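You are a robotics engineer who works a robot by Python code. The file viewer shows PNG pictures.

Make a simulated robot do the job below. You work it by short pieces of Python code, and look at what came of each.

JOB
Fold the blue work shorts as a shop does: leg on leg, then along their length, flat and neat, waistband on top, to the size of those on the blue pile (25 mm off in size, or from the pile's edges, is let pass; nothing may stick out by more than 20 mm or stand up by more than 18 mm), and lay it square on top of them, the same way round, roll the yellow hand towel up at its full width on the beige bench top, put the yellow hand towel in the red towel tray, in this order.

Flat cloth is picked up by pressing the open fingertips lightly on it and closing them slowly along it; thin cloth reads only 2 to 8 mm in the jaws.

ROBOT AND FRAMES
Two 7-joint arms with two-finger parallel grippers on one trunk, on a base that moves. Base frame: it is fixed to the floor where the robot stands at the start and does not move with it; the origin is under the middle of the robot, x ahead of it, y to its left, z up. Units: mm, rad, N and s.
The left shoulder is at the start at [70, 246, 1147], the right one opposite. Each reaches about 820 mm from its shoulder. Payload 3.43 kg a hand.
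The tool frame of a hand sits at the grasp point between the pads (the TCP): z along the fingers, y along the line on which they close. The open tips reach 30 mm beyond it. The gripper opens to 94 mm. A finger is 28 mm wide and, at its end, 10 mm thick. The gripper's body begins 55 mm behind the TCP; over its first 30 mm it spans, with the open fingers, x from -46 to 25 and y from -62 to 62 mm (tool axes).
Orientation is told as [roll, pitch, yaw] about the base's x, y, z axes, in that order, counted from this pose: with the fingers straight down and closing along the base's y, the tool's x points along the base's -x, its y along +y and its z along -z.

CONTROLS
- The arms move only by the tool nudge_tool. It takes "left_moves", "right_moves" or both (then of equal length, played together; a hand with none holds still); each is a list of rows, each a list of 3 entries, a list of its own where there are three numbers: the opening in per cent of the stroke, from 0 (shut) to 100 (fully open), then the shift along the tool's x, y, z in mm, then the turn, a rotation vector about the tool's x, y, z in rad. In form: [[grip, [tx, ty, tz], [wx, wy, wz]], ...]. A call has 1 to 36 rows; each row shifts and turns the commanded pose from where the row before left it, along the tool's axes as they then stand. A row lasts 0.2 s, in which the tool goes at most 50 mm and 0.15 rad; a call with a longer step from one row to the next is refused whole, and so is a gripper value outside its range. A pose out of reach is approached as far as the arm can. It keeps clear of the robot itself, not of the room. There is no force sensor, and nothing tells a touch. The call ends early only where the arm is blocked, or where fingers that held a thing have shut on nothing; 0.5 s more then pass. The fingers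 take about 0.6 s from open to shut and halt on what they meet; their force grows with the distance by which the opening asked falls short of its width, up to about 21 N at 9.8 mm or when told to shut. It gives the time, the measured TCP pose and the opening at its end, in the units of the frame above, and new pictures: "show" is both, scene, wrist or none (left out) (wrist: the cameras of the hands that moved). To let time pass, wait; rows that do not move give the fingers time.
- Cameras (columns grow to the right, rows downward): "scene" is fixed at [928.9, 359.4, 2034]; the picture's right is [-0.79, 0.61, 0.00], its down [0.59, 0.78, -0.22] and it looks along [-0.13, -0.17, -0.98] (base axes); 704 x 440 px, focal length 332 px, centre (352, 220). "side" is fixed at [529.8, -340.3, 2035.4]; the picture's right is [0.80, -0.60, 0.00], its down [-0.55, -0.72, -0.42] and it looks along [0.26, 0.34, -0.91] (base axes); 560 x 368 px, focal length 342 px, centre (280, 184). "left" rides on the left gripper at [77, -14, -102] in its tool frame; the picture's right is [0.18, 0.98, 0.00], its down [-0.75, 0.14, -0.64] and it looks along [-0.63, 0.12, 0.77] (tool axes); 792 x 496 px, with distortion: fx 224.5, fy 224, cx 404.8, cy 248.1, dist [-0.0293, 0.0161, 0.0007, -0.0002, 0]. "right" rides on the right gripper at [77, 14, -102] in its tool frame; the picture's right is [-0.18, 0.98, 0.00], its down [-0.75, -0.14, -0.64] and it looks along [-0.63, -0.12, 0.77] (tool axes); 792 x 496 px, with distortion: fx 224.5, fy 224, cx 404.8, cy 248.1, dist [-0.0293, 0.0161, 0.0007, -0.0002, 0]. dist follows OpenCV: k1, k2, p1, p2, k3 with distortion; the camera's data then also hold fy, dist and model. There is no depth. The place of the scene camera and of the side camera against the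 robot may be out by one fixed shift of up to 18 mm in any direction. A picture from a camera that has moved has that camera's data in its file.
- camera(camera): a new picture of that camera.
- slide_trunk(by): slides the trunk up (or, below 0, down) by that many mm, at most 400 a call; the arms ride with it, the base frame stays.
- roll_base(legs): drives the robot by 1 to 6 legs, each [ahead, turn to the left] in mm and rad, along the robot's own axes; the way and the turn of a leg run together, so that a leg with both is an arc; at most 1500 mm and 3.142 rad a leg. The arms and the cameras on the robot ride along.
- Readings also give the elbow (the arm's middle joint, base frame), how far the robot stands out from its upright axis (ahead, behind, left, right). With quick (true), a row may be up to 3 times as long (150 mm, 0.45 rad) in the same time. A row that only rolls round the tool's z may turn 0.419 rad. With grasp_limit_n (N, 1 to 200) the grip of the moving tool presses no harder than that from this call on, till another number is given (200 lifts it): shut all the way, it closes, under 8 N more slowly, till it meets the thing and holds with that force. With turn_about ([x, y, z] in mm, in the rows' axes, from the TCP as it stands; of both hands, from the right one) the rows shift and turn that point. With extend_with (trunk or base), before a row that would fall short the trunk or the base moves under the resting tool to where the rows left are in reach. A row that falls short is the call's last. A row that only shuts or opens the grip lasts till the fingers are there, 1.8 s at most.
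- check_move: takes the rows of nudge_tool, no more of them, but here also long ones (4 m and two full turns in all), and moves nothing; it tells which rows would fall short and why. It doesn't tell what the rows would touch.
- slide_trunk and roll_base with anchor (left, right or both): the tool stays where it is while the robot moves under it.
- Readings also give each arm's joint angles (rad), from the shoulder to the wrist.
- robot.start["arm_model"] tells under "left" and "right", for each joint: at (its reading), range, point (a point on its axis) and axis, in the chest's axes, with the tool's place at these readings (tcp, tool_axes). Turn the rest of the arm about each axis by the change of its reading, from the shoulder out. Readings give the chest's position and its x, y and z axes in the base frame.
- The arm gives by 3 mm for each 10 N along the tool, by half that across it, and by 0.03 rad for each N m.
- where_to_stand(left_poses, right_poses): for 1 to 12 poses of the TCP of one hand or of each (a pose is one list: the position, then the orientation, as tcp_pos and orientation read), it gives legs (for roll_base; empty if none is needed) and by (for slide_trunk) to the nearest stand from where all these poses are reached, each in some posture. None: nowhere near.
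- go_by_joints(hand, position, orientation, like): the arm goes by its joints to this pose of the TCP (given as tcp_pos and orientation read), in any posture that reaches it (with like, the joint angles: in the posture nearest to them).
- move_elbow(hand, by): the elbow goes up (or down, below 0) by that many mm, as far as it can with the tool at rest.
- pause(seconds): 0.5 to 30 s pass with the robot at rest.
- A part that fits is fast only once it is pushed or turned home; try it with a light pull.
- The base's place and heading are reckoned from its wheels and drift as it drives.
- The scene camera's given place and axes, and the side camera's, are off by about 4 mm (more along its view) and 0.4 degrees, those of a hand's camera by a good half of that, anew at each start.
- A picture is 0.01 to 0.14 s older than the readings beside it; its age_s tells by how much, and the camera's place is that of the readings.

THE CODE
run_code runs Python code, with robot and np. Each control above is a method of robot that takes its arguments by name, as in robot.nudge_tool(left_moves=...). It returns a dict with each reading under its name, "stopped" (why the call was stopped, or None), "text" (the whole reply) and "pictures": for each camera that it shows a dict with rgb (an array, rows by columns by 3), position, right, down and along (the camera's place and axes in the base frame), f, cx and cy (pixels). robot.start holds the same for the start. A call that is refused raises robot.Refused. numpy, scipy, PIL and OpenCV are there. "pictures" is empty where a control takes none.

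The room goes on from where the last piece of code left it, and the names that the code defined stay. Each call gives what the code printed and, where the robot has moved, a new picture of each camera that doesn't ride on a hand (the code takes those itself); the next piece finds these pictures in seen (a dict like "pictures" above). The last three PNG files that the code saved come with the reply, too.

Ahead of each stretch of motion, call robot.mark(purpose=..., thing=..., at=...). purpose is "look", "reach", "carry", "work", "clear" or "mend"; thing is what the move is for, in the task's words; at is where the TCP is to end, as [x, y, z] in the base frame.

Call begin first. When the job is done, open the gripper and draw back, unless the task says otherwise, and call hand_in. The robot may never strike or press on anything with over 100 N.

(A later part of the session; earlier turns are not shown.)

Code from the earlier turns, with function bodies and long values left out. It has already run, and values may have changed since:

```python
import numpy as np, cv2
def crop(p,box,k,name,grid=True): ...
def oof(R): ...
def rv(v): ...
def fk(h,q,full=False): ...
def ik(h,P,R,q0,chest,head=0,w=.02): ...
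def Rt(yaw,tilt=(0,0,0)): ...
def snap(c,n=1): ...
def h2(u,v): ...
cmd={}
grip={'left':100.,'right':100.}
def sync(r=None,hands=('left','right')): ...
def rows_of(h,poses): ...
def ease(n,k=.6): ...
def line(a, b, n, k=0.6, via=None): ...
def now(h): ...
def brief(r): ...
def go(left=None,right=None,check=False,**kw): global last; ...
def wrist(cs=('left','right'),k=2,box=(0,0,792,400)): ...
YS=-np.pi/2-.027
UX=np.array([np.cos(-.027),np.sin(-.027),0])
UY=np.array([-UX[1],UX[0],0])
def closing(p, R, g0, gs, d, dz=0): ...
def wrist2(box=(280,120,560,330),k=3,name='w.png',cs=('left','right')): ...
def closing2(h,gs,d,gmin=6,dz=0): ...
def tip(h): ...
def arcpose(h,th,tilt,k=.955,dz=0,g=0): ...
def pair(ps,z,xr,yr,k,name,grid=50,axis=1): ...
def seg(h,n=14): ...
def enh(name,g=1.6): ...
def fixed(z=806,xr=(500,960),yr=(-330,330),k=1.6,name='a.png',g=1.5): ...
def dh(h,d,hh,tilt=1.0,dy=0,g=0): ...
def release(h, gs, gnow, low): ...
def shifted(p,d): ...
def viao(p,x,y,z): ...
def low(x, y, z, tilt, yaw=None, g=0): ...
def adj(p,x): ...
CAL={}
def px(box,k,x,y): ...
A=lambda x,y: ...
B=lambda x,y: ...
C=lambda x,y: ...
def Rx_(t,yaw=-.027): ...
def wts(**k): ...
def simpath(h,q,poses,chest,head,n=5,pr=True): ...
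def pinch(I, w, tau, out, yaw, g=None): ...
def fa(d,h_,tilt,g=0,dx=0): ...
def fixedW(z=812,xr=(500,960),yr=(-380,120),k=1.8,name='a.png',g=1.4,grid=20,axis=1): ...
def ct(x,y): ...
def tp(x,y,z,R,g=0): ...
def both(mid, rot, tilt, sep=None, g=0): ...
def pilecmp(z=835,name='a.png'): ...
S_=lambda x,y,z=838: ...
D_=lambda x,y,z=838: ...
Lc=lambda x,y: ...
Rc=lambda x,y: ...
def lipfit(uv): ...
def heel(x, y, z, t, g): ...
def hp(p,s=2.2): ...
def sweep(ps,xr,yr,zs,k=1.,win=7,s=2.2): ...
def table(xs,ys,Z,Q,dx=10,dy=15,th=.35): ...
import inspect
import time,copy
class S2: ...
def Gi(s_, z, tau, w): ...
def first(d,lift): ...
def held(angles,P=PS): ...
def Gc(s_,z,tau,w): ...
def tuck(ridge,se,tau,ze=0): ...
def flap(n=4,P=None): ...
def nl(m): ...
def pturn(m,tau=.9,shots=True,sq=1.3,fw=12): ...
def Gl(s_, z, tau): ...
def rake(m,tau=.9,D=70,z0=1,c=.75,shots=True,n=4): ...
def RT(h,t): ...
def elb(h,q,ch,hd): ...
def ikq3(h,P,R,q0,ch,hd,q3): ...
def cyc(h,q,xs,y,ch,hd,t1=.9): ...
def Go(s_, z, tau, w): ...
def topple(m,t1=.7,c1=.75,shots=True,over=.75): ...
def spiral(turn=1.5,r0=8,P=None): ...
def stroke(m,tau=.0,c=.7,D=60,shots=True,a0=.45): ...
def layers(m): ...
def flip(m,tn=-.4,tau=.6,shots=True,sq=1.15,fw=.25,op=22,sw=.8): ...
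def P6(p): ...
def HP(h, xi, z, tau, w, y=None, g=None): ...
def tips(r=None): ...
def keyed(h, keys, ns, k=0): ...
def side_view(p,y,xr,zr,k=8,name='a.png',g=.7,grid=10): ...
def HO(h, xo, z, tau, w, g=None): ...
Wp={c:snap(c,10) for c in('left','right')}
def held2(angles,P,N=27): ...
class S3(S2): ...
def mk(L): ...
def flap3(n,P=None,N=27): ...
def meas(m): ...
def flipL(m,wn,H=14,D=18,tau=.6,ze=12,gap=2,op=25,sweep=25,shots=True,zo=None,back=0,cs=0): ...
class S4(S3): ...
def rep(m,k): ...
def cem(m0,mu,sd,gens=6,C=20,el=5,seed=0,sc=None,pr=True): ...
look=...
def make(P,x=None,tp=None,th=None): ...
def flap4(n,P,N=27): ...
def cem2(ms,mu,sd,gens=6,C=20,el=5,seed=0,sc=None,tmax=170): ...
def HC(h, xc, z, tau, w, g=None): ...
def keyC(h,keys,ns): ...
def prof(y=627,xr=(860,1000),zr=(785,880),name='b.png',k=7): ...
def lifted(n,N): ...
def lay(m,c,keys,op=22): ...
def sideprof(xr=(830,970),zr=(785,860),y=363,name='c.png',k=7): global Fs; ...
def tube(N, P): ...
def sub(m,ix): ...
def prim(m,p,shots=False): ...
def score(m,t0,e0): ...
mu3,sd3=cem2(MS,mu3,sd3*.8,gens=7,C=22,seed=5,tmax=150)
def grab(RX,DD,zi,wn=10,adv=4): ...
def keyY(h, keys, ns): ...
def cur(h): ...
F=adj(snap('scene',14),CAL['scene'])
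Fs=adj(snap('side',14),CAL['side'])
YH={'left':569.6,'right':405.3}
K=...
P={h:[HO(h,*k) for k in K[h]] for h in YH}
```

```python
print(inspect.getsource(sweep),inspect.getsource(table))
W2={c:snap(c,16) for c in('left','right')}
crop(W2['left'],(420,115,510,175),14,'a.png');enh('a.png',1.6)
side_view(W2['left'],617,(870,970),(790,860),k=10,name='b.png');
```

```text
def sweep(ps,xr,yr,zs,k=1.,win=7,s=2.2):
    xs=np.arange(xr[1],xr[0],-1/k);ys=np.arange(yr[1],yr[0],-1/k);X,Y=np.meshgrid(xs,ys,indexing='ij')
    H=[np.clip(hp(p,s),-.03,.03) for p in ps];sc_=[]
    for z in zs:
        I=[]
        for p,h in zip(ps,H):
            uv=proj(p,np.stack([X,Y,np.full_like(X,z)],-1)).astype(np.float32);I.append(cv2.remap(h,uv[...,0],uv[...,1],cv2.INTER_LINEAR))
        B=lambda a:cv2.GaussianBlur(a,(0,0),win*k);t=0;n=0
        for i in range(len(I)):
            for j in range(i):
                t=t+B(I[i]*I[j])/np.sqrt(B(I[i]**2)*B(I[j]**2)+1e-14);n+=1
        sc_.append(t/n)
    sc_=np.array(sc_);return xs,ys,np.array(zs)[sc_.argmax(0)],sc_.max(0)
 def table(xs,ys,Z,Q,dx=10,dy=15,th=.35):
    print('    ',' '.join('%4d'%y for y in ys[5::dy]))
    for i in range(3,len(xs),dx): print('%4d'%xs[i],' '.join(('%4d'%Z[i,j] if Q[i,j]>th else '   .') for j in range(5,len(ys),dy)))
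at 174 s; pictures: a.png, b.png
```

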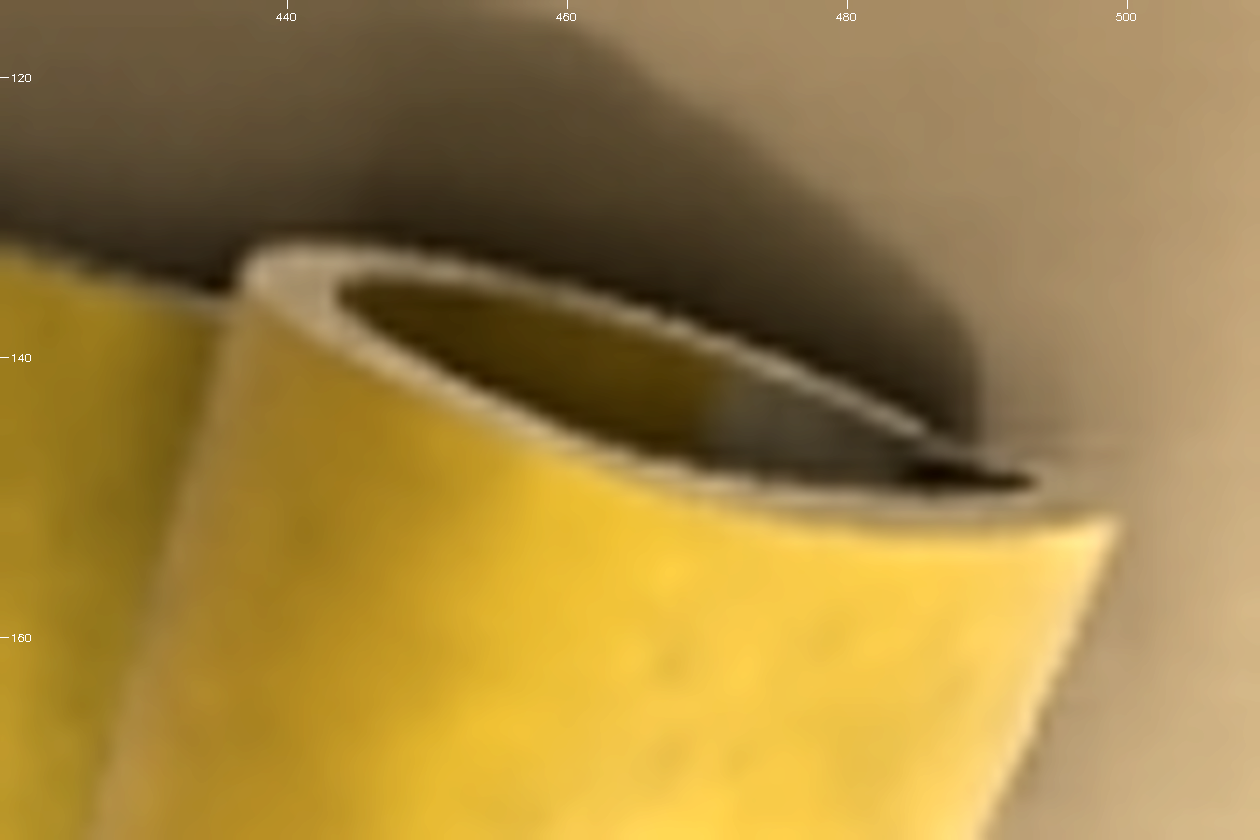

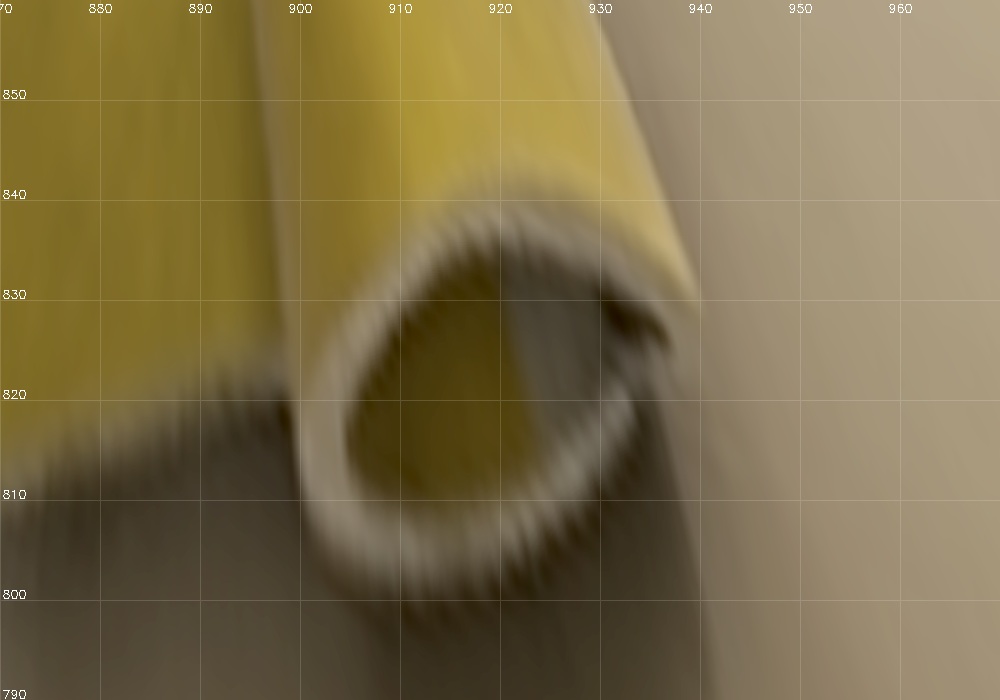

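```python
PE=mk([(3.5,16,0,1,0,.5,.6,1.2),(3.5,18,0,1,0,.5,.8,1.2),(3.5,19,.25,.3,0,.4,.5,1.0),(3.5,17,.2,.6,0,.6,.4,1.0),(3.5,20,.35,.2,0,.5,.7,1.0),(3.5,19,.2,.4,.5,.6,.5,.9),(3.5,21,.5,.5,0,.5,.6,1.0),(3.5,15,0,1,0,.4,.4,1.2)])
def ring(N,P,Ls,turn,th=3.5,e=.25):
    # spiral with length Ls in the roll
    m=S4(P,N=N);ds=m.ds;ph=np.linspace(0,turn*2*np.pi,400);g=th+1.0;r0=Ls/ph[-1]-g*turn/2
    s=np.r_[0,np.cumsum((r0+g*ph/2/np.pi)[1:]*np.diff(ph))];S=(np.arange(N-1)+.5)*ds;a=np.interp(S,s,ph)-ph[-1];a=a-e*np.sin(2*a)*.5
    x=np.r_[0,np.cumsum(np.exp(1j*a))*ds];x=x-x[-1]+425;x=x.real+1j*np.maximum(x.imag,0)
    m.x=x[None]+1j*m.h[:,None]/2;m.move(m.g,1.0);m.shot();return m
def info(m):
    r,f,top,k=meas(m);print('turns',m.turns(),'W',(f-r).round(),'top',top.round(),'left',(m.x[:,-1].real-r).round())
R27,R32,R38=ring(27,PE,135,1.15),ring(32,PE,135,1.15),ring(38,PE,135,1.15)
for m in(R27,R32,R38):info(m)
fr=[]
for T in(R27,R32,R38):
    m=copy.deepcopy(T);prim(m,mu3,True);fr+=[m.frames[i] for i in(0,1,3,5)];info(m)
m.draw('a.png',fr=fr,follow=True)
```

```text
turns [1. 1. 1. 1. 1. 1. 1. 1.] W [57. 52. 49. 57. 49. 57. 49. 58.] top [19. 28. 29. 19. 29. 20. 29. 19.] left [329. 324. 320. 329. 319. 329. 318. 329.]
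turns [1.01 1.01 1.01 1.01 1.01 1.01 1.01 1.01] W [53. 52. 53. 54. 53. 54. 53. 55.] top [25. 28. 28. 24. 28. 25. 27. 21.] left [318. 325. 321. 318. 320. 317. 319. 317.]
turns [1.01 1.01 1.01 1.   1.01 1.01 1.01 1.01] W [54. 51. 51. 54. 52. 52. 52. 55.] top [26. 30. 29. 25. 29. 27. 29. 24.] left [330. 331. 321. 320. 320. 321. 320. 332.]
turns [0.99 1.   0.99 0.99 1.45 1.   1.3  1.  ] W [99. 73. 98. 60. 59. 96. 62. 98.] top [17. 20. 16. 23. 31. 14. 32. 13.] left [279. 296. 279. 300. 276. 296. 276. 296.]
turns [1.   1.   1.01 1.01 1.01 1.01 1.41 1.01] W [62. 59. 67. 84. 66. 63. 54. 70.] top [23. 30. 24. 17. 24. 23. 32. 19.] left [308. 311. 289. 289. 289. 303. 285. 289.]
turns [1.   1.   1.   1.02 1.43 1.   1.49 1.  ] W [61. 58. 57. 64. 48. 57. 54. 76.] top [26. 28. 29. 25. 33. 28. 28. 18.] left [310. 309. 308. 298. 287. 304. 284. 300.]
at 174 s; pictures: a.png
```

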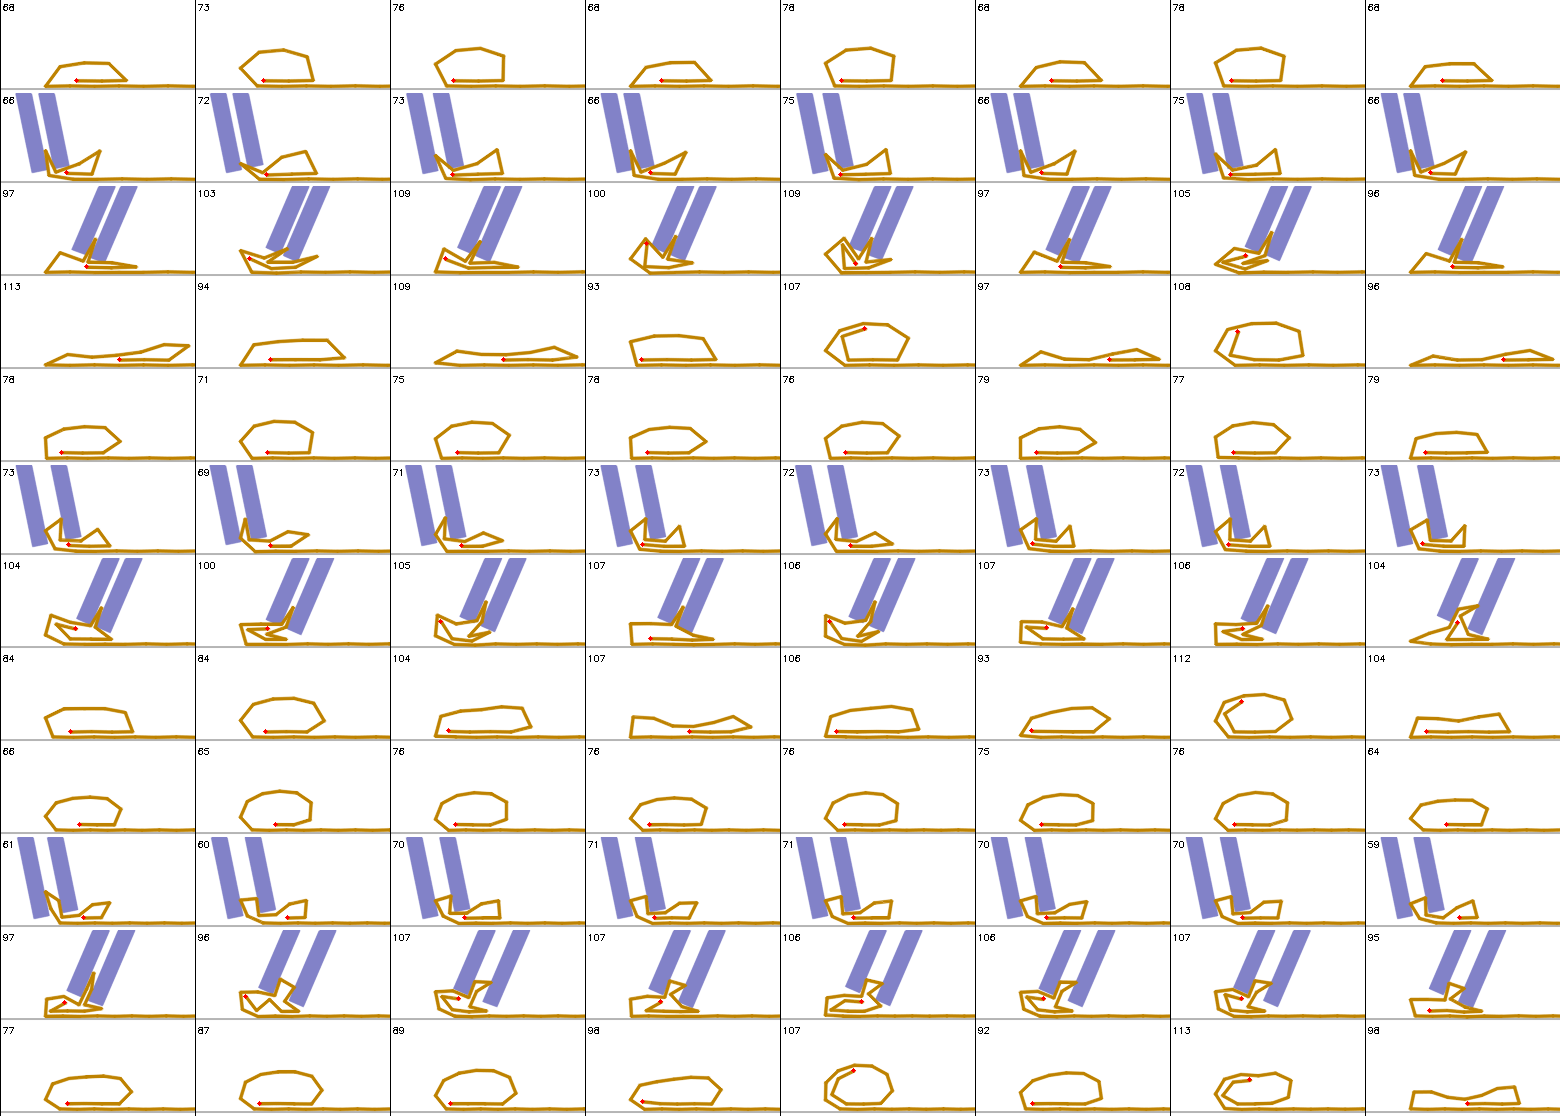

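```python
NM=['d','sh','zc','wq','x1','z1','x2','z2','tau','op','xr','zr','tr','xs','zs','tn','ze']
def prim(m,p,shots=False):
    p={k:v for k,v in zip(NM,np.broadcast_to(p,(m.B,len(NM))).T)};r,f,top,k=meas(m);W=f-r;h=m.h;e=lambda:m.x[:,-1].real.copy();e0=e()
    n=np.ceil(m.turns()*2-.3)+1
    d=W+p['d'];s=r+d;ontop=p['d']<-3;zi=np.where(ontop,n*h,h)-1.5+p['zc']
    def tf(w,z): return -np.minimum(np.arcsin(np.clip((z-1)/(w+10),0,.9)),p['tn'])
    w0=d+6;t0=tf(w0,zi);w0=w0/np.cos(t0)
    m.put(Gi(s,top+4+0*zi,t0,w0));m.move(Gi(s,zi,t0,w0),.15)
    wq=np.maximum(p['wq'],0);wn=np.maximum(wq,n*h+2);zE=np.maximum(zi+p['ze'],h-1.5)
    for u in(.5,1):
        w=w0+(wn-w0)*u;z=zi+(zE-zi)*u;G=Gi(s-p['sh']*(w0-w),z,tf(w,z),w)
        if u==1:G[:,3]=wq
        m.move(G,.33)
    m.push=np.maximum(e()-e0,0)
    if shots:m.shot()
    wn=m.g[:,3].copy();c=m.c[:,0].copy();tau=p['tau'];zmin=h+(wn/2+10)*np.sin(tau)
    m.move(Gc(c+p['x1'],h+p['z1'],tau*.45,wq),.3);e1=e()
    if shots:m.shot()
    z2=zmin+p['z2'];m.move(Gc(c+p['x1']*.4+p['x2']*.6,(h+p['z1'])*.62+z2*.38,tau*.75,wq),.2);m.move(Gc(c+p['x2'],z2,tau,wq),.2)
    if shots:m.shot()
    wn=m.g[:,3].copy();m.c[:,3]=wn;o=c+p['x2']-wn/2*np.cos(tau);z=z2+wn/2*np.sin(tau);w=wn+p['op'];t=tau*p['tr']
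    zlo=h+(w+10)*np.sin(t)+5;zr=np.maximum(z+p['zr'],zlo)
    m.move(Go(o+p['xr'],zr,t,w),.35)
    m.move(Go(o+p['xr']+p['xs'],np.maximum(zr+p['zs'],10),0,w+16),.35)
    if shots:m.shot()
    m.move(Go(o+p['xr']+p['xs'],60,0,w+16),.3);m.move(m.c,.4);m.push+=np.maximum(e()-e1,0)
    if shots:m.shot()
def score(m,t0,e0):
    r,f,top,k=meas(m);W=f-r;g=np.minimum(m.turns()-t0,.6);neg=np.minimum(m.th,0).sum(1)
    return np.nan_to_num(g*2-.012*np.maximum(W-top-15,0)-.008*(W-50)+.08*neg-.012*m.push,nan=-3)
LO=np.array([-30,0,0,0,-15,5,0,0,.2,8,-5,-8,0,0,-14.,0,-12]);HI=np.array([8,1,25,40,30,70,90,25,.6,50,30,20,1,50,14.,.5,15])
R27,R32,R38=ring(27,PE,128,1.15),ring(32,PE,128,1.15),ring(38,PE,122,1.15)
for m in(R27,R32,R38):info(m)
MS=[sub(R27,(1,2,4,6)),sub(R32,(0,1,3,5)),sub(R38,(2,4,7))]
muA,sdA=cem2(MS,np.array([2,.7,6,2,12,26,40,6,.55,28,10,6,.2,20,6,.2,2.]),np.array([5,.3,6,6,7,10,14,5,.08,8,6,5,.2,10,5.,.15,5]),gens=12,C=22,tmax=240)
```

```text
turns [1. 1. 1. 1. 1. 1. 1. 1.] W [55. 49. 54. 55. 53. 55. 53. 55.] top [21. 28. 24. 21. 25. 21. 27. 20.] left [328. 340. 328. 329. 328. 329. 328. 329.]
turns [1.01 1.01 1.01 1.   1.01 1.01 1.01 1.  ] W [48. 49. 50. 52. 50. 52. 51. 48.] top [24. 29. 28. 25. 28. 26. 28. 23.] left [331. 327. 325. 328. 325. 326. 325. 317.]
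turns [1.01 1.01 1.01 1.01 1.01 1.01 1.01 1.01] W [45. 46. 47. 48. 47. 48. 47. 49.] top [26. 30. 29. 27. 29. 28. 29. 25.] left [336. 332. 331. 331. 331. 331. 330. 343.]
0 -0.41 [-0.1  -0.19 -0.26 -0.27 -0.29]
1 -0.27 [-0.18 -0.21 -0.22 -0.23 -0.27]
2 -0.15 [-0.15 -0.16 -0.17 -0.25 -0.26]
3 -0.31 [-0.19 -0.2  -0.2  -0.23 -0.24]
4 -0.21 [-0.18 -0.21 -0.22 -0.23 -0.24]
5 -0.18 [-0.16 -0.18 -0.2  -0.22 -0.22]
6 -0.32 [-0.11 -0.13 -0.15 -0.15 -0.15]
7 -0.18 [-0.14 -0.17 -0.18 -0.18 -0.22]
8 -0.13 [-0.12 -0.13 -0.15 -0.15 -0.15]
9 -0.24 [-0.12 -0.12 -0.12 -0.13 -0.14]
10 -0.25 [-0.12 -0.14 -0.15 -0.15 -0.15]
11 -0.13 [-0.12 -0.12 -0.12 -0.13 -0.13]
{'d': -17.83, 'sh': 0.04, 'zc': 18.75, 'wq': 2.84, 'x1': 18.16, 'z1': 30.19, 'x2': 32.84, 'z2': 15.63, 'tau': 0.52, 'op': 32.82, 'xr': 17.93, 'zr': 0.68, 'tr': 0.72, 'xs': 10.19, 'zs': 8.49, 'tn': 0.36, 'ze': 1.57}
at 174 s; pictures: none, as the robot has not moved
```

```python
fr=[]
for Ls,t in((150,1.3),(165,1.45),(175,1.6),(205,1.8),(240,2.05),(310,2.5),(415,3.1)):
    m=ring(32,PE,Ls,t);fr+=m.frames;print(Ls,t,end=' ');info(m)
m.draw('a.png',fr=fr,follow=True)
```

```text
150 1.3 turns [1.01 1.01 1.02 1.02 1.03 1.01 1.04 1.01] W [56. 52. 54. 56. 53. 57. 54. 58.] top [24. 28. 27. 24. 27. 25. 27. 19.] left [329. 324. 314. 315. 314. 316. 311. 317.]
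165 1.45 turns [1.01 1.01 1.01 1.01 1.02 1.01 1.04 1.01] W [56. 53. 52. 54. 54. 55. 51. 57.] top [22. 29. 28. 26. 29. 25. 33. 20.] left [331. 329. 320. 317. 316. 317. 313. 317.]
175 1.6 turns [1.59 1.01 1.47 1.6  1.5  1.48 1.49 1.6 ] W [54. 51. 50. 53. 51. 52. 51. 54.] top [24. 28. 31. 26. 30. 27. 30. 24.] left [289. 328. 284. 278. 282. 285. 281. 277.]
205 1.8 turns [1.57 1.59 1.6  1.58 1.6  1.59 1.62 1.55] W [58. 54. 54. 57. 52. 55. 53. 60.] top [25. 28. 27. 26. 29. 27. 29. 24.] left [257. 255. 255. 256. 253. 255. 252. 259.]
240 2.05 turns [2. 2. 2. 2. 2. 2. 2. 2.] W [60. 57. 58. 60. 58. 60. 58. 61.] top [31. 33. 32. 30. 33. 31. 32. 30.] left [217. 217. 217. 217. 217. 217. 217. 218.]
310 2.5 turns [2.5  2.46 2.46 2.5  2.46 2.47 2.46 2.5 ] W [62. 60. 60. 62. 60. 62. 60. 66.] top [33. 37. 37. 33. 38. 35. 38. 28.] left [151. 150. 150. 151. 150. 150. 149. 157.]
415 3.1 turns [3.   3.01 3.01 3.   3.01 3.   3.01 3.  ] W [69. 68. 69. 69. 68. 69. 68. 70.] top [37. 40. 38. 36. 40. 37. 40. 35.] left [53. 48. 51. 54. 47. 53. 48. 54.]
at 174 s; pictures: a.png
```

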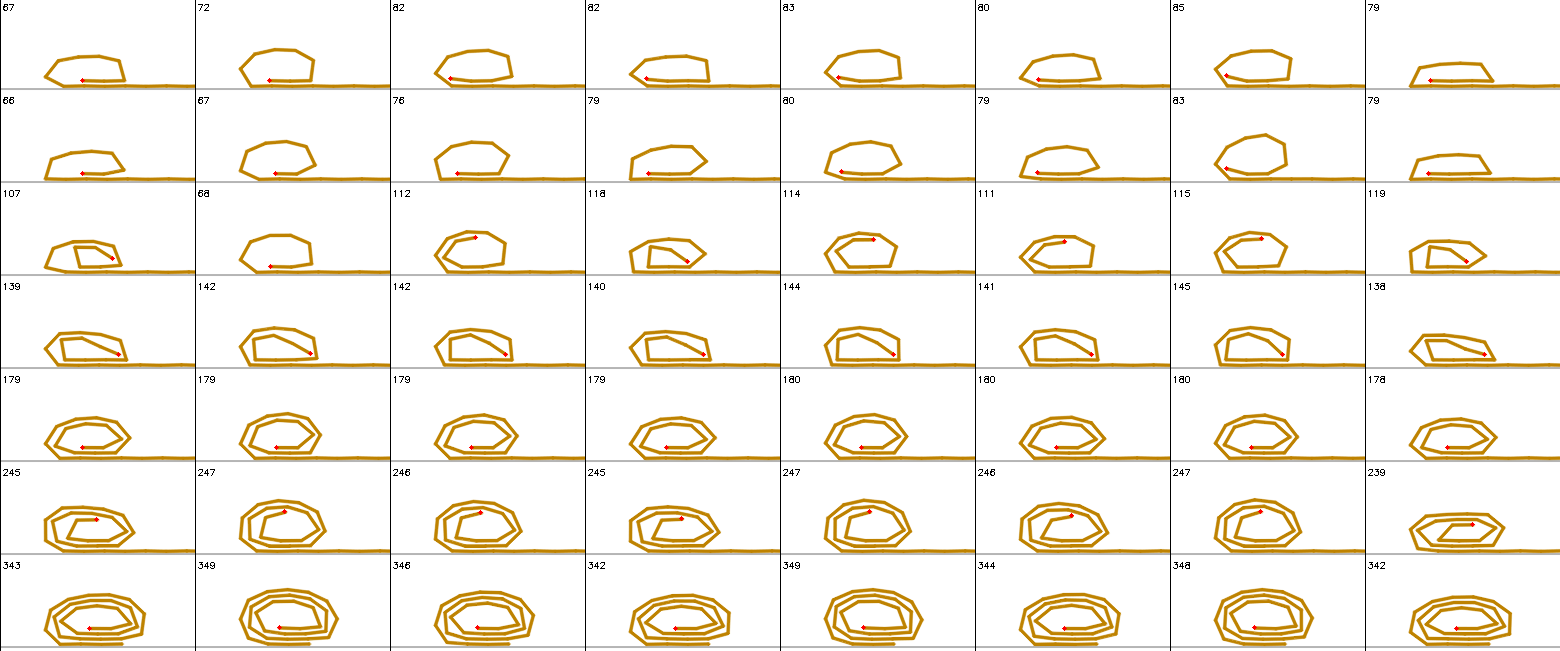

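```python
fr=[]
for p in([-14,.9,0,0,14,48,72,5,.4,26,7,2,.05,15,5,.2,-1.5],[-8,.9,0,0,14,44,66,5,.4,26,7,2,.05,15,5,.2,-1.5]):
  for T in(R32,R38):
    m=copy.deepcopy(T);prim(m,p,True);fr+=[m.frames[i] for i in(1,3,5)];info(m)
m.draw('a.png',fr=fr,follow=True)
```

```text
turns [1.   1.6  1.   1.01 1.51 1.44 1.52 1.17] W [65. 50. 55. 65. 54. 54. 56. 60.] top [21. 28. 27. 21. 27. 30. 24. 26.] left [294. 272. 305. 289. 278. 279. 283. 297.]
turns [1.   1.01 1.03 1.   1.01 1.02 1.06 1.01] W [58. 52. 55. 59. 52. 57. 53. 58.] top [24. 29. 29. 24. 29. 26. 33. 22.] left [317. 330. 310. 300. 316. 308. 300. 306.]
turns [1.01 1.   1.01 1.   1.53 1.01 1.49 1.53] W [70. 58. 66. 62. 54. 72. 56. 77.] top [19. 27. 24. 21. 27. 18. 24. 19.] left [290. 310. 290. 290. 278. 289. 284. 276.]
turns [1.01 1.01 1.02 1.   1.14 1.03 1.48 1.  ] W [70. 53. 55. 71. 50. 55. 55. 73.] top [22. 30. 29. 23. 32. 28. 27. 18.] left [305. 320. 310. 300. 308. 311. 289. 307.]
at 174 s; pictures: a.png
```

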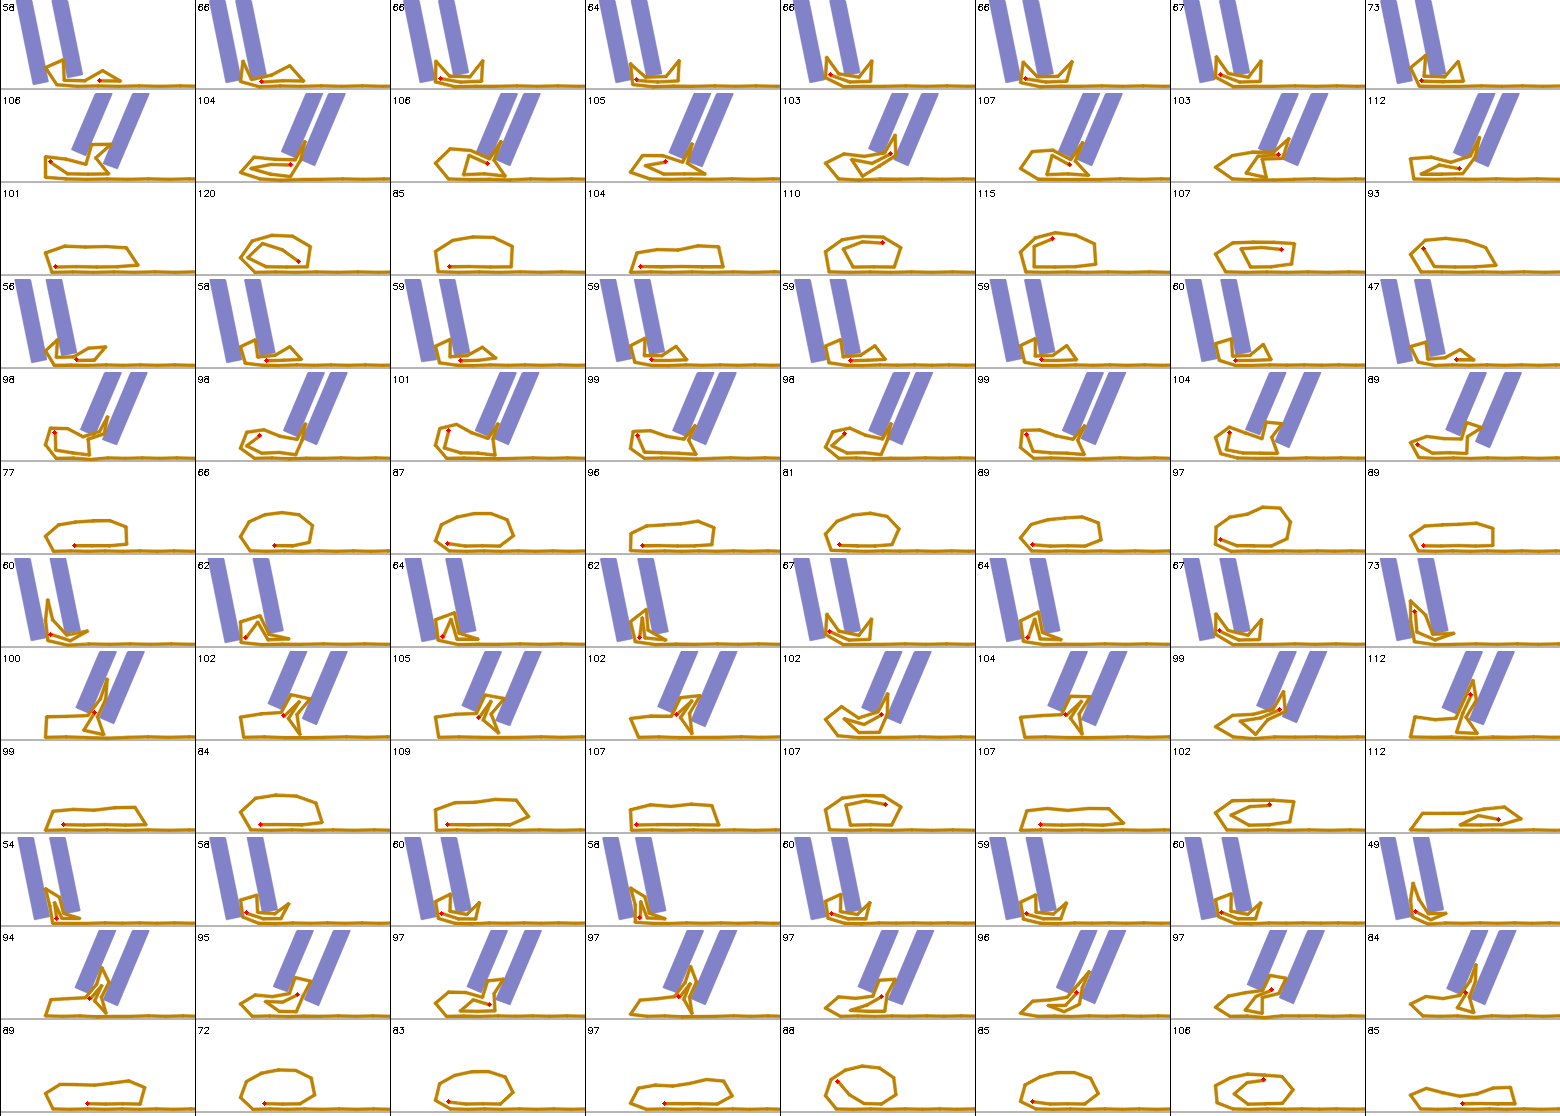

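```python
def stroke2(m,z,w,D,a=8,tau=0,shots=True,n=4,z2=None):
    r,f,top,k=meas(m);z=z+0*r;z2=z if z2 is None else z2+0*r;e0=m.x[:,-1].real.copy()
    s=r+a;m.put(Gi(s-5,top+6,tau,w));m.move(Gi(s-3,z,tau,w),.25)
    for i in range(1,n+1):
        m.move(Gi(s+D*i/n,z+(z2-z)*i/n,tau,w),D/n/120)
        if shots:m.shot()
    m.move(Gi(s+D+5,z2+25,tau,w),.3);m.move(m.c,.5);m.push=m.x[:,-1].real-e0
    if shots:m.shot()
fr=[]
for z,w,D in((21,24,150),(16,24,150)):
    m=copy.deepcopy(R38);m.frames=[];stroke2(m,z,w,D,n=5);fr+=m.frames;info(m);print(m.push.round())
m.draw('a.png',fr=fr,follow=True)
```

```text
turns [1.   1.   1.02 1.   1.02 1.   1.02 1.  ] W [46. 50. 50. 47. 46. 47. 48. 46.] top [26. 29. 27. 26. 27. 28. 27. 23.] left [334. 341. 321. 327. 323. 329. 322. 326.]
[-0.  0.  0.  0. -0.  0. -0.  0.]
turns [1.   1.   1.01 1.01 1.   1.02 1.03 1.01] W [66. 61. 65. 70. 57. 57. 61. 70.] top [24. 27. 27. 23. 28. 26. 29. 21.] left [308. 303. 291. 288. 304. 310. 298. 293.]
[0. 0. 0. 0. 0. 0. 0. 0.]
at 174 s; pictures: a.png
```

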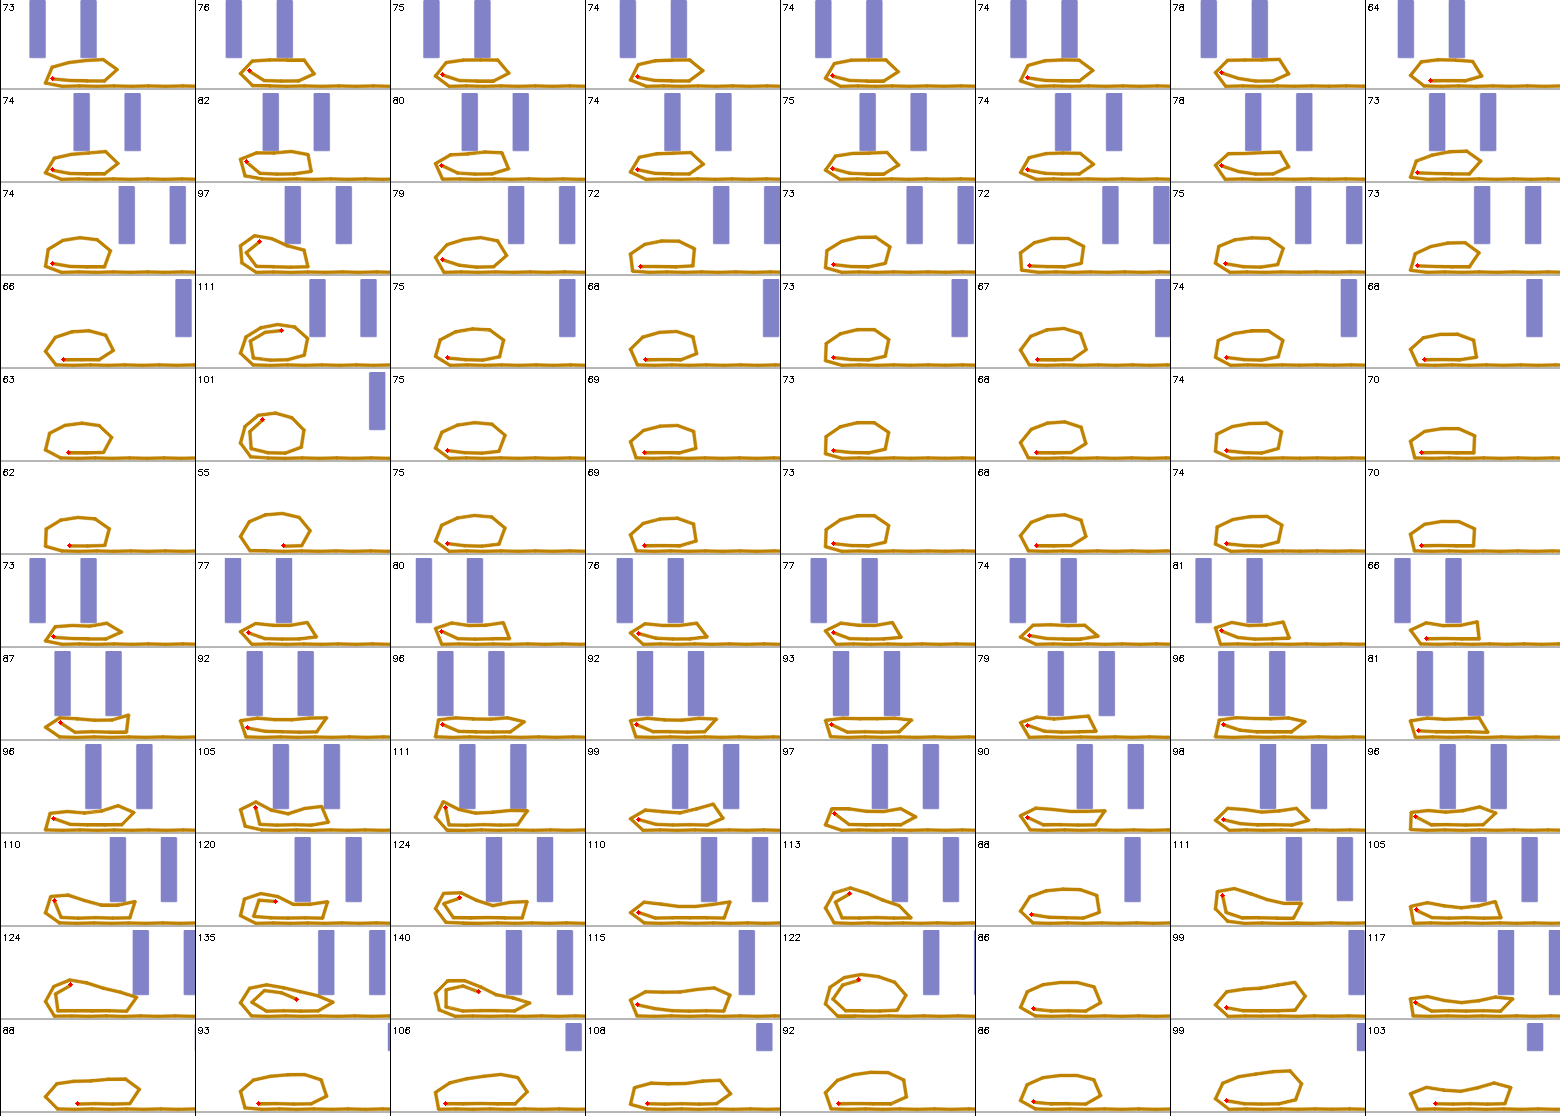

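```python
def primG(m,p,shots=False,rel=False):
    p={k:v for k,v in zip(NM,np.broadcast_to(p,(m.B,len(NM))).T)};r,f,top,k=meas(m);W=f-r;h=m.h;e=lambda:m.x[:,-1].real.copy();e0=e()
    n=np.ceil(m.turns()*2-.3)+1
    d=W+p['d'];s=r+d;zi=n*h-1.5+p['zc']
    def tf(w,z): return -np.minimum(np.arcsin(np.clip((z-1)/(w+10),0,.9)),p['tn'])
    w0=d+6;t0=tf(w0,zi);w0=w0/np.cos(t0)
    m.put(Gi(s,top+4+0*zi,t0,w0));m.move(Gi(s,zi,t0,w0),.15)
    wq=np.maximum(p['wq'],0);wn=np.maximum(wq,n*h+2);zE=np.maximum(zi+p['ze'],h-1.5)
    for u in(.5,1):
        w=w0+(wn-w0)*u;z=zi+(zE-zi)*u;G=Gi(s-p['sh']*(w0-w),z,tf(w,z),w)
        if u==1:G[:,3]=wq
        m.move(G,.33)
    m.push=np.maximum(e()-e0,0)
    if shots:m.shot()
    wn=m.g[:,3].copy();c=m.c[:,0].copy();tau=p['tau'];zmin=h+(wn/2+10)*np.sin(tau)
    m.move(Gc(c+p['x1'],h+p['z1'],tau*.3,wq),.3);e1=e()
    if shots:m.shot()
    z2=zmin+p['z2'];m.move(Gc(c+p['x1']*.4+p['x2']*.6,(h+p['z1'])*.62+z2*.38+p['zr'],tau*.7,wq),.25)
    if shots:m.shot()
    m.move(Gc(c+p['x2'],z2,tau,wq),.25);m.move(m.c,.1);m.push+=np.maximum(e()-e1,0)
    if shots:m.shot()
def wind(m):
    # turns of the towel about the roll's centre, from where it leaves the bench to its inner end
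    out=[]
    for b in range(m.B):
        x=m.x[b];i0=np.nonzero(x.imag>m.h[b]*.5+2)[0].max()+1;r=x[:i0+1];c=r.real.mean()+1j*r.imag.mean();u=np.r_[x[:i0+1],c.real+0j]-c
        out.append(np.angle(u[1:]/u[:-1]).sum()/2/np.pi)
    return np.array(out)
def scoreG(m,t0,e0):
    r,f,top,k=meas(m);W=f-r
    return np.nan_to_num(np.minimum(m.turns()-t0,.55)+np.minimum(wind(m)-m.w0,.7)*1.5-.012*(W-50)-.012*m.push,nan=-3)
def cem3(ms,mu,sd,run,sc,gens=6,C=22,el=5,seed=0,tmax=200):
    rng=np.random.default_rng(seed);T0=time.time()
    for g in range(gens):
        p=np.clip(mu+sd*rng.standard_normal((C,len(mu))),LO,HI);p[0]=mu;SS=[]
        for m0 in ms:
            nb=m0.B;m=rep(m0,C);t0=m.turns();m.w0=wind(m);e0=m.x[:,-1].real.copy()
            pp=np.repeat(p,nb,0);pp[:,[0,2,4,5,6,7]]+=np.tile(rng.standard_normal((nb,6)),(C,1))*[2,.7,1,1,2,1];pp[:,7]=np.maximum(pp[:,7],0)
            run(m,pp);SS.append(sc(m,t0,e0).reshape(C,nb))
        S=np.hstack(SS);f=S.mean(1);o=np.argsort(-f)[:el]
        wt=np.log(el+.5)-np.log(np.arange(1,el+1));wt/=wt.sum();new=wt@p[o];sd=np.sqrt(.75*sd**2+.25*wt@(p[o]-mu)**2);mu=new
        print(g,f[0].round(2),f[o].round(2))
        if time.time()-T0>tmax:break
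    print({k:round(float(v),2) for k,v in zip(NM,mu)});return mu,sd
LO[2]=-7;HI[8]=.42;HI[15]=.3;HI[6]=100
print(wind(R38))
muG,sdG=cem3(MS,np.array([-14,.8,1,0,14,36,72,5,.4,26,7,2,.05,15,5,.2,-1.5]),np.array([7,.25,3,1,7,9,10,4,.04,0,0,5,0,0,0,.08,3]),primG,scoreG,gens=14)
fr=[]
for T in(R27,R32,R38):
    m=copy.deepcopy(T);m.frames=[];primG(m,muG,True);fr+=m.frames;info(m);print(wind(m))
m.draw('a.png',fr=fr,follow=True)
```

```text
[1.07 1.11 1.12 1.13 1.12 1.13 1.13 0.99]
0 0.72 [0.73 0.72 0.67 0.64 0.63]
1 0.46 [1.3  0.91 0.89 0.82 0.79]
2 1.25 [1.26 1.25 1.17 1.16 1.03]
3 1.17 [1.28 1.17 1.13 1.1  1.06]
4 1.13 [1.2  1.2  1.13 1.1  1.05]
5 1.16 [1.25 1.25 1.25 1.16 1.13]
6 1.52 [1.52 1.4  1.24 1.16 1.  ]
7 1.38 [1.47 1.46 1.38 1.38 1.36]
8 1.52 [1.52 1.5  1.48 1.46 1.45]
9 1.49 [1.5  1.5  1.49 1.43 1.37]
10 1.52 [1.52 1.5  1.47 1.46 1.45]
11 1.47 [1.48 1.47 1.45 1.43 1.41]
12 1.5 [1.54 1.54 1.52 1.51 1.5 ]
13 1.54 [1.56 1.54 1.52 1.51 1.32]
{'d': -25.05, 'sh': 0.99, 'zc': 5.96, 'wq': 0.6, 'x1': 19.84, 'z1': 36.13, 'x2': 86.35, 'z2': 4.34, 'tau': 0.41, 'op': 26.0, 'xr': 7.0, 'zr': 11.16, 'tr': 0.05, 'xs': 15.0, 'zs': 5.0, 'tn': 0.24, 'ze': -6.51}
turns [1.6  1.43 1.6  1.61 1.59 1.61 1.59 1.6 ] W [50. 52. 50. 48. 48. 48. 46. 51.] top [24. 25. 24. 25. 25. 25. 24. 27.] left [278. 296. 278. 278. 279. 278. 279. 275.]
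[1.8  1.52 1.8  1.8  1.79 1.81 1.79 1.81]
turns [1.55 1.62 1.62 1.56 1.63 1.55 1.62 1.55] W [50. 45. 46. 50. 45. 51. 45. 56.] top [23. 28. 28. 23. 28. 22. 28. 22.] left [287. 281. 281. 286. 281. 286. 281. 275.]
[1.79 1.81 1.81 1.79 1.81 1.79 1.81 1.77]
turns [1.29 1.62 1.62 1.61 1.62 1.61 1.61 1.53] W [49. 45. 46. 46. 45. 46. 46. 47.] top [28. 26. 25. 25. 26. 25. 25. 24.] left [294. 287. 286. 286. 286. 286. 287. 296.]
[1.3  1.8  1.8  1.8  1.8  1.8  1.8  1.48]
at 174 s; pictures: a.png
```

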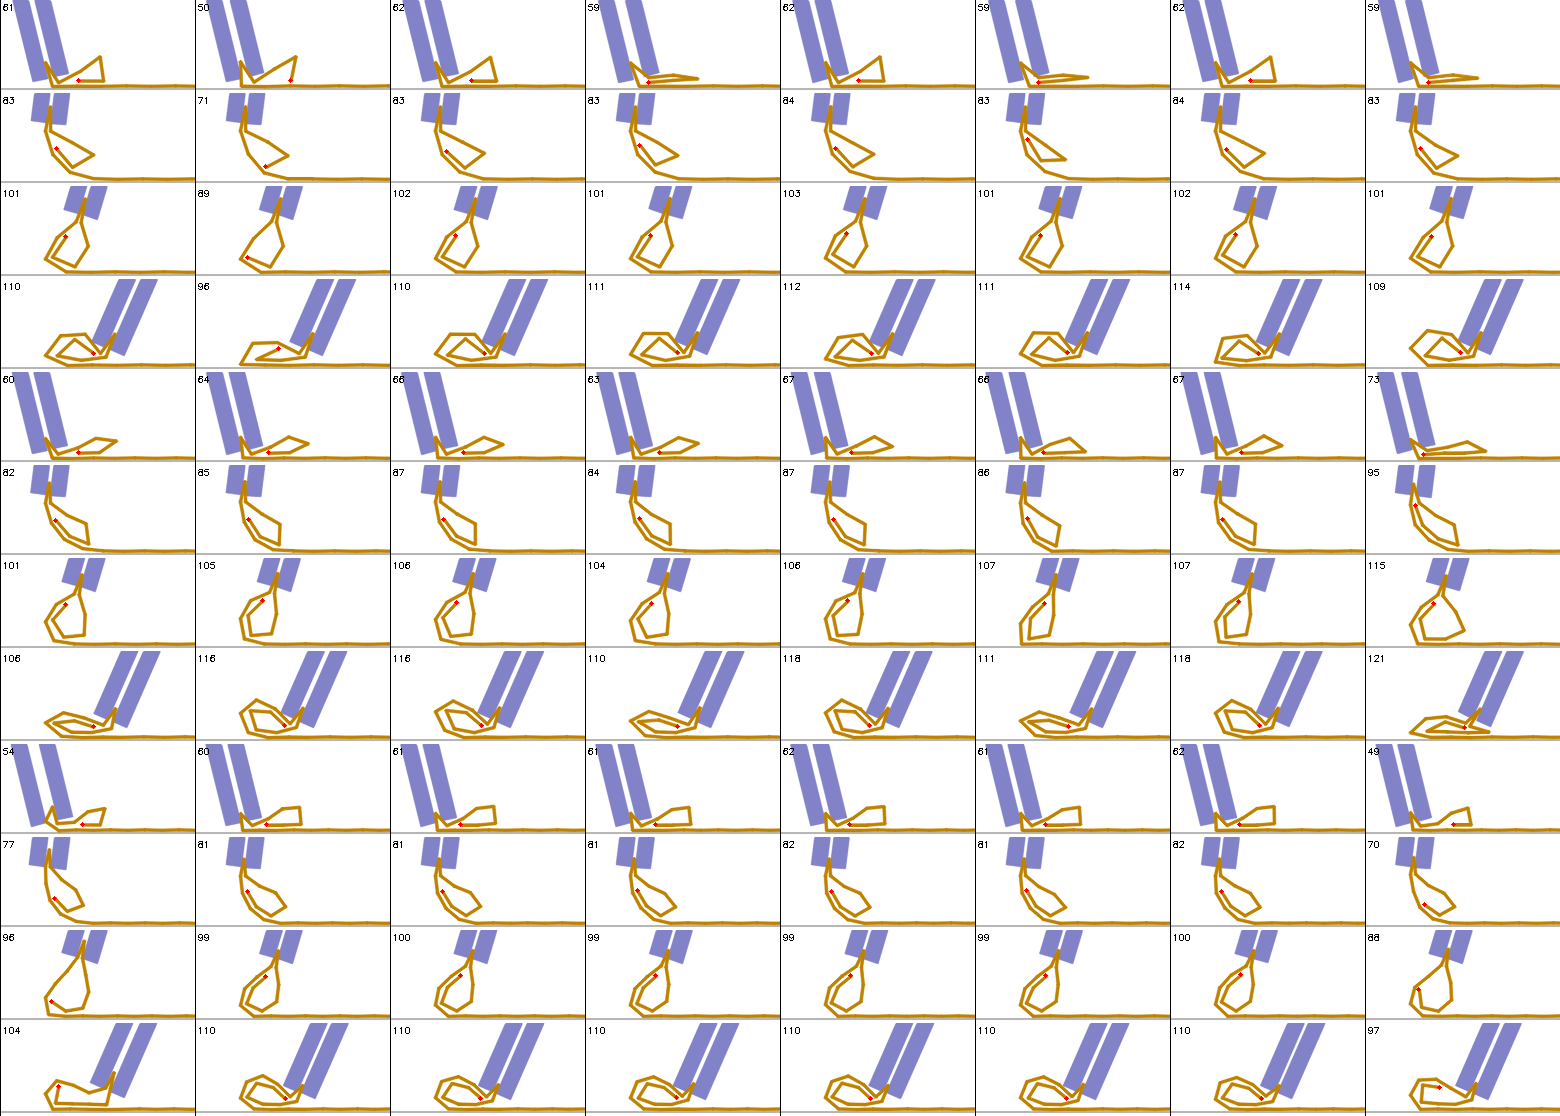

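```python
def primR(m,p,shots=False):
    primG(m,p,shots);p={k:v for k,v in zip(NM,np.broadcast_to(p,(m.B,len(NM))).T)};h=m.h;e1=m.x[:,-1].real.copy()
    wn=m.g[:,3].copy();m.c[:,3]=wn;tau=p['tau'];o=m.c[:,0]-wn/2*np.cos(tau);z=m.c[:,1]+wn/2*np.sin(tau);w=wn+p['op'];t=tau*p['tr']
    zr=np.maximum(z,h+(w+10)*np.sin(t)+5)
    m.move(Go(o+p['xr'],zr,t,w),.35)
    m.move(Go(o+p['xr']+p['xs'],np.maximum(zr+p['zs'],10),0,w+10),.35)
    if shots:m.shot()
    m.move(Go(o+p['xr']+p['xs'],50,0,w+10),.5);m.move(m.c,.5);m.push+=np.maximum(m.x[:,-1].real-e1,0)
    if shots:m.shot()
def scoreR(m,t0,e0):
    r,f,top,k=meas(m);W=f-r
    return np.nan_to_num(np.minimum(m.turns()-t0,.55)+np.minimum(wind(m)-m.w0,.7)*1.5-.015*(W-50)-.012*m.push,nan=-3)
LO[10]=-15;LO[13]=-15
mu0=muG.copy();mu0[[10,13,14]]=[2,4,3]
muR,sdR=cem3(MS,mu0,np.array([3,.05,2,.5,5,4,7,3,.03,6,6,3,.1,8,4,.04,2]),primR,scoreR,gens=12,tmax=220)
fr=[]
for T in(R27,R32,R38):
    m=copy.deepcopy(T);m.frames=[];primR(m,muR,True);fr+=[m.frames[i] for i in(0,3,4,5)];info(m);print(wind(m))
m.draw('a.png',fr=fr,follow=True)
```

```text
0 0.79 [0.79 0.73 0.7  0.6  0.5 ]
1 0.71 [0.93 0.74 0.71 0.69 0.68]
2 0.89 [0.91 0.89 0.81 0.76 0.74]
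3 0.93 [0.93 0.62 0.59 0.58 0.58]
4 0.82 [0.9  0.86 0.82 0.82 0.69]
5 0.71 [0.88 0.79 0.73 0.71 0.71]
6 0.83 [1.02 0.88 0.83 0.79 0.76]
7 0.98 [1.   1.   0.98 0.97 0.96]
8 1.13 [1.13 1.1  1.1  1.09 0.98]
9 1.1 [1.12 1.1  1.09 1.09 1.05]
10 1.12 [1.12 1.03 0.98 0.98 0.96]
{'d': -27.96, 'sh': 0.94, 'zc': 8.07, 'wq': 0.27, 'x1': 19.0, 'z1': 29.39, 'x2': 85.77, 'z2': 6.31, 'tau': 0.4, 'op': 28.16, 'xr': 14.06, 'zr': 15.63, 'tr': 0.02, 'xs': 14.76, 'zs': 7.13, 'tn': 0.28, 'ze': -8.05}
turns [1.53 1.   1.47 1.54 1.48 1.52 1.54 1.52] W [62. 52. 52. 61. 52. 61. 53. 65.] top [18. 28. 29. 19. 27. 17. 26. 19.] left [280. 315. 280. 280. 279. 280. 279. 280.]
[1.76 1.12 1.64 1.77 1.64 1.75 1.73 1.76]
turns [1.56 1.6  1.5  1.49 1.57 1.47 1.55 1.52] W [51. 50. 51. 53. 52. 53. 52. 69.] top [23. 28. 29. 26. 27. 27. 28. 20.] left [276. 271. 283. 287. 278. 289. 285. 262.]
[1.77 1.8  1.66 1.62 1.75 1.61 1.71 1.67]
turns [1.   1.   1.56 1.61 1.57 1.   1.52 1.  ] W [53. 47. 49. 53. 48. 46. 45. 53.] top [26. 29. 28. 25. 28. 26. 30. 23.] left [330. 342. 284. 283. 285. 324. 291. 327.]
[1.07 0.96 1.74 1.8  1.76 1.16 1.65 1.13]
at 174 s; pictures: a.png
```

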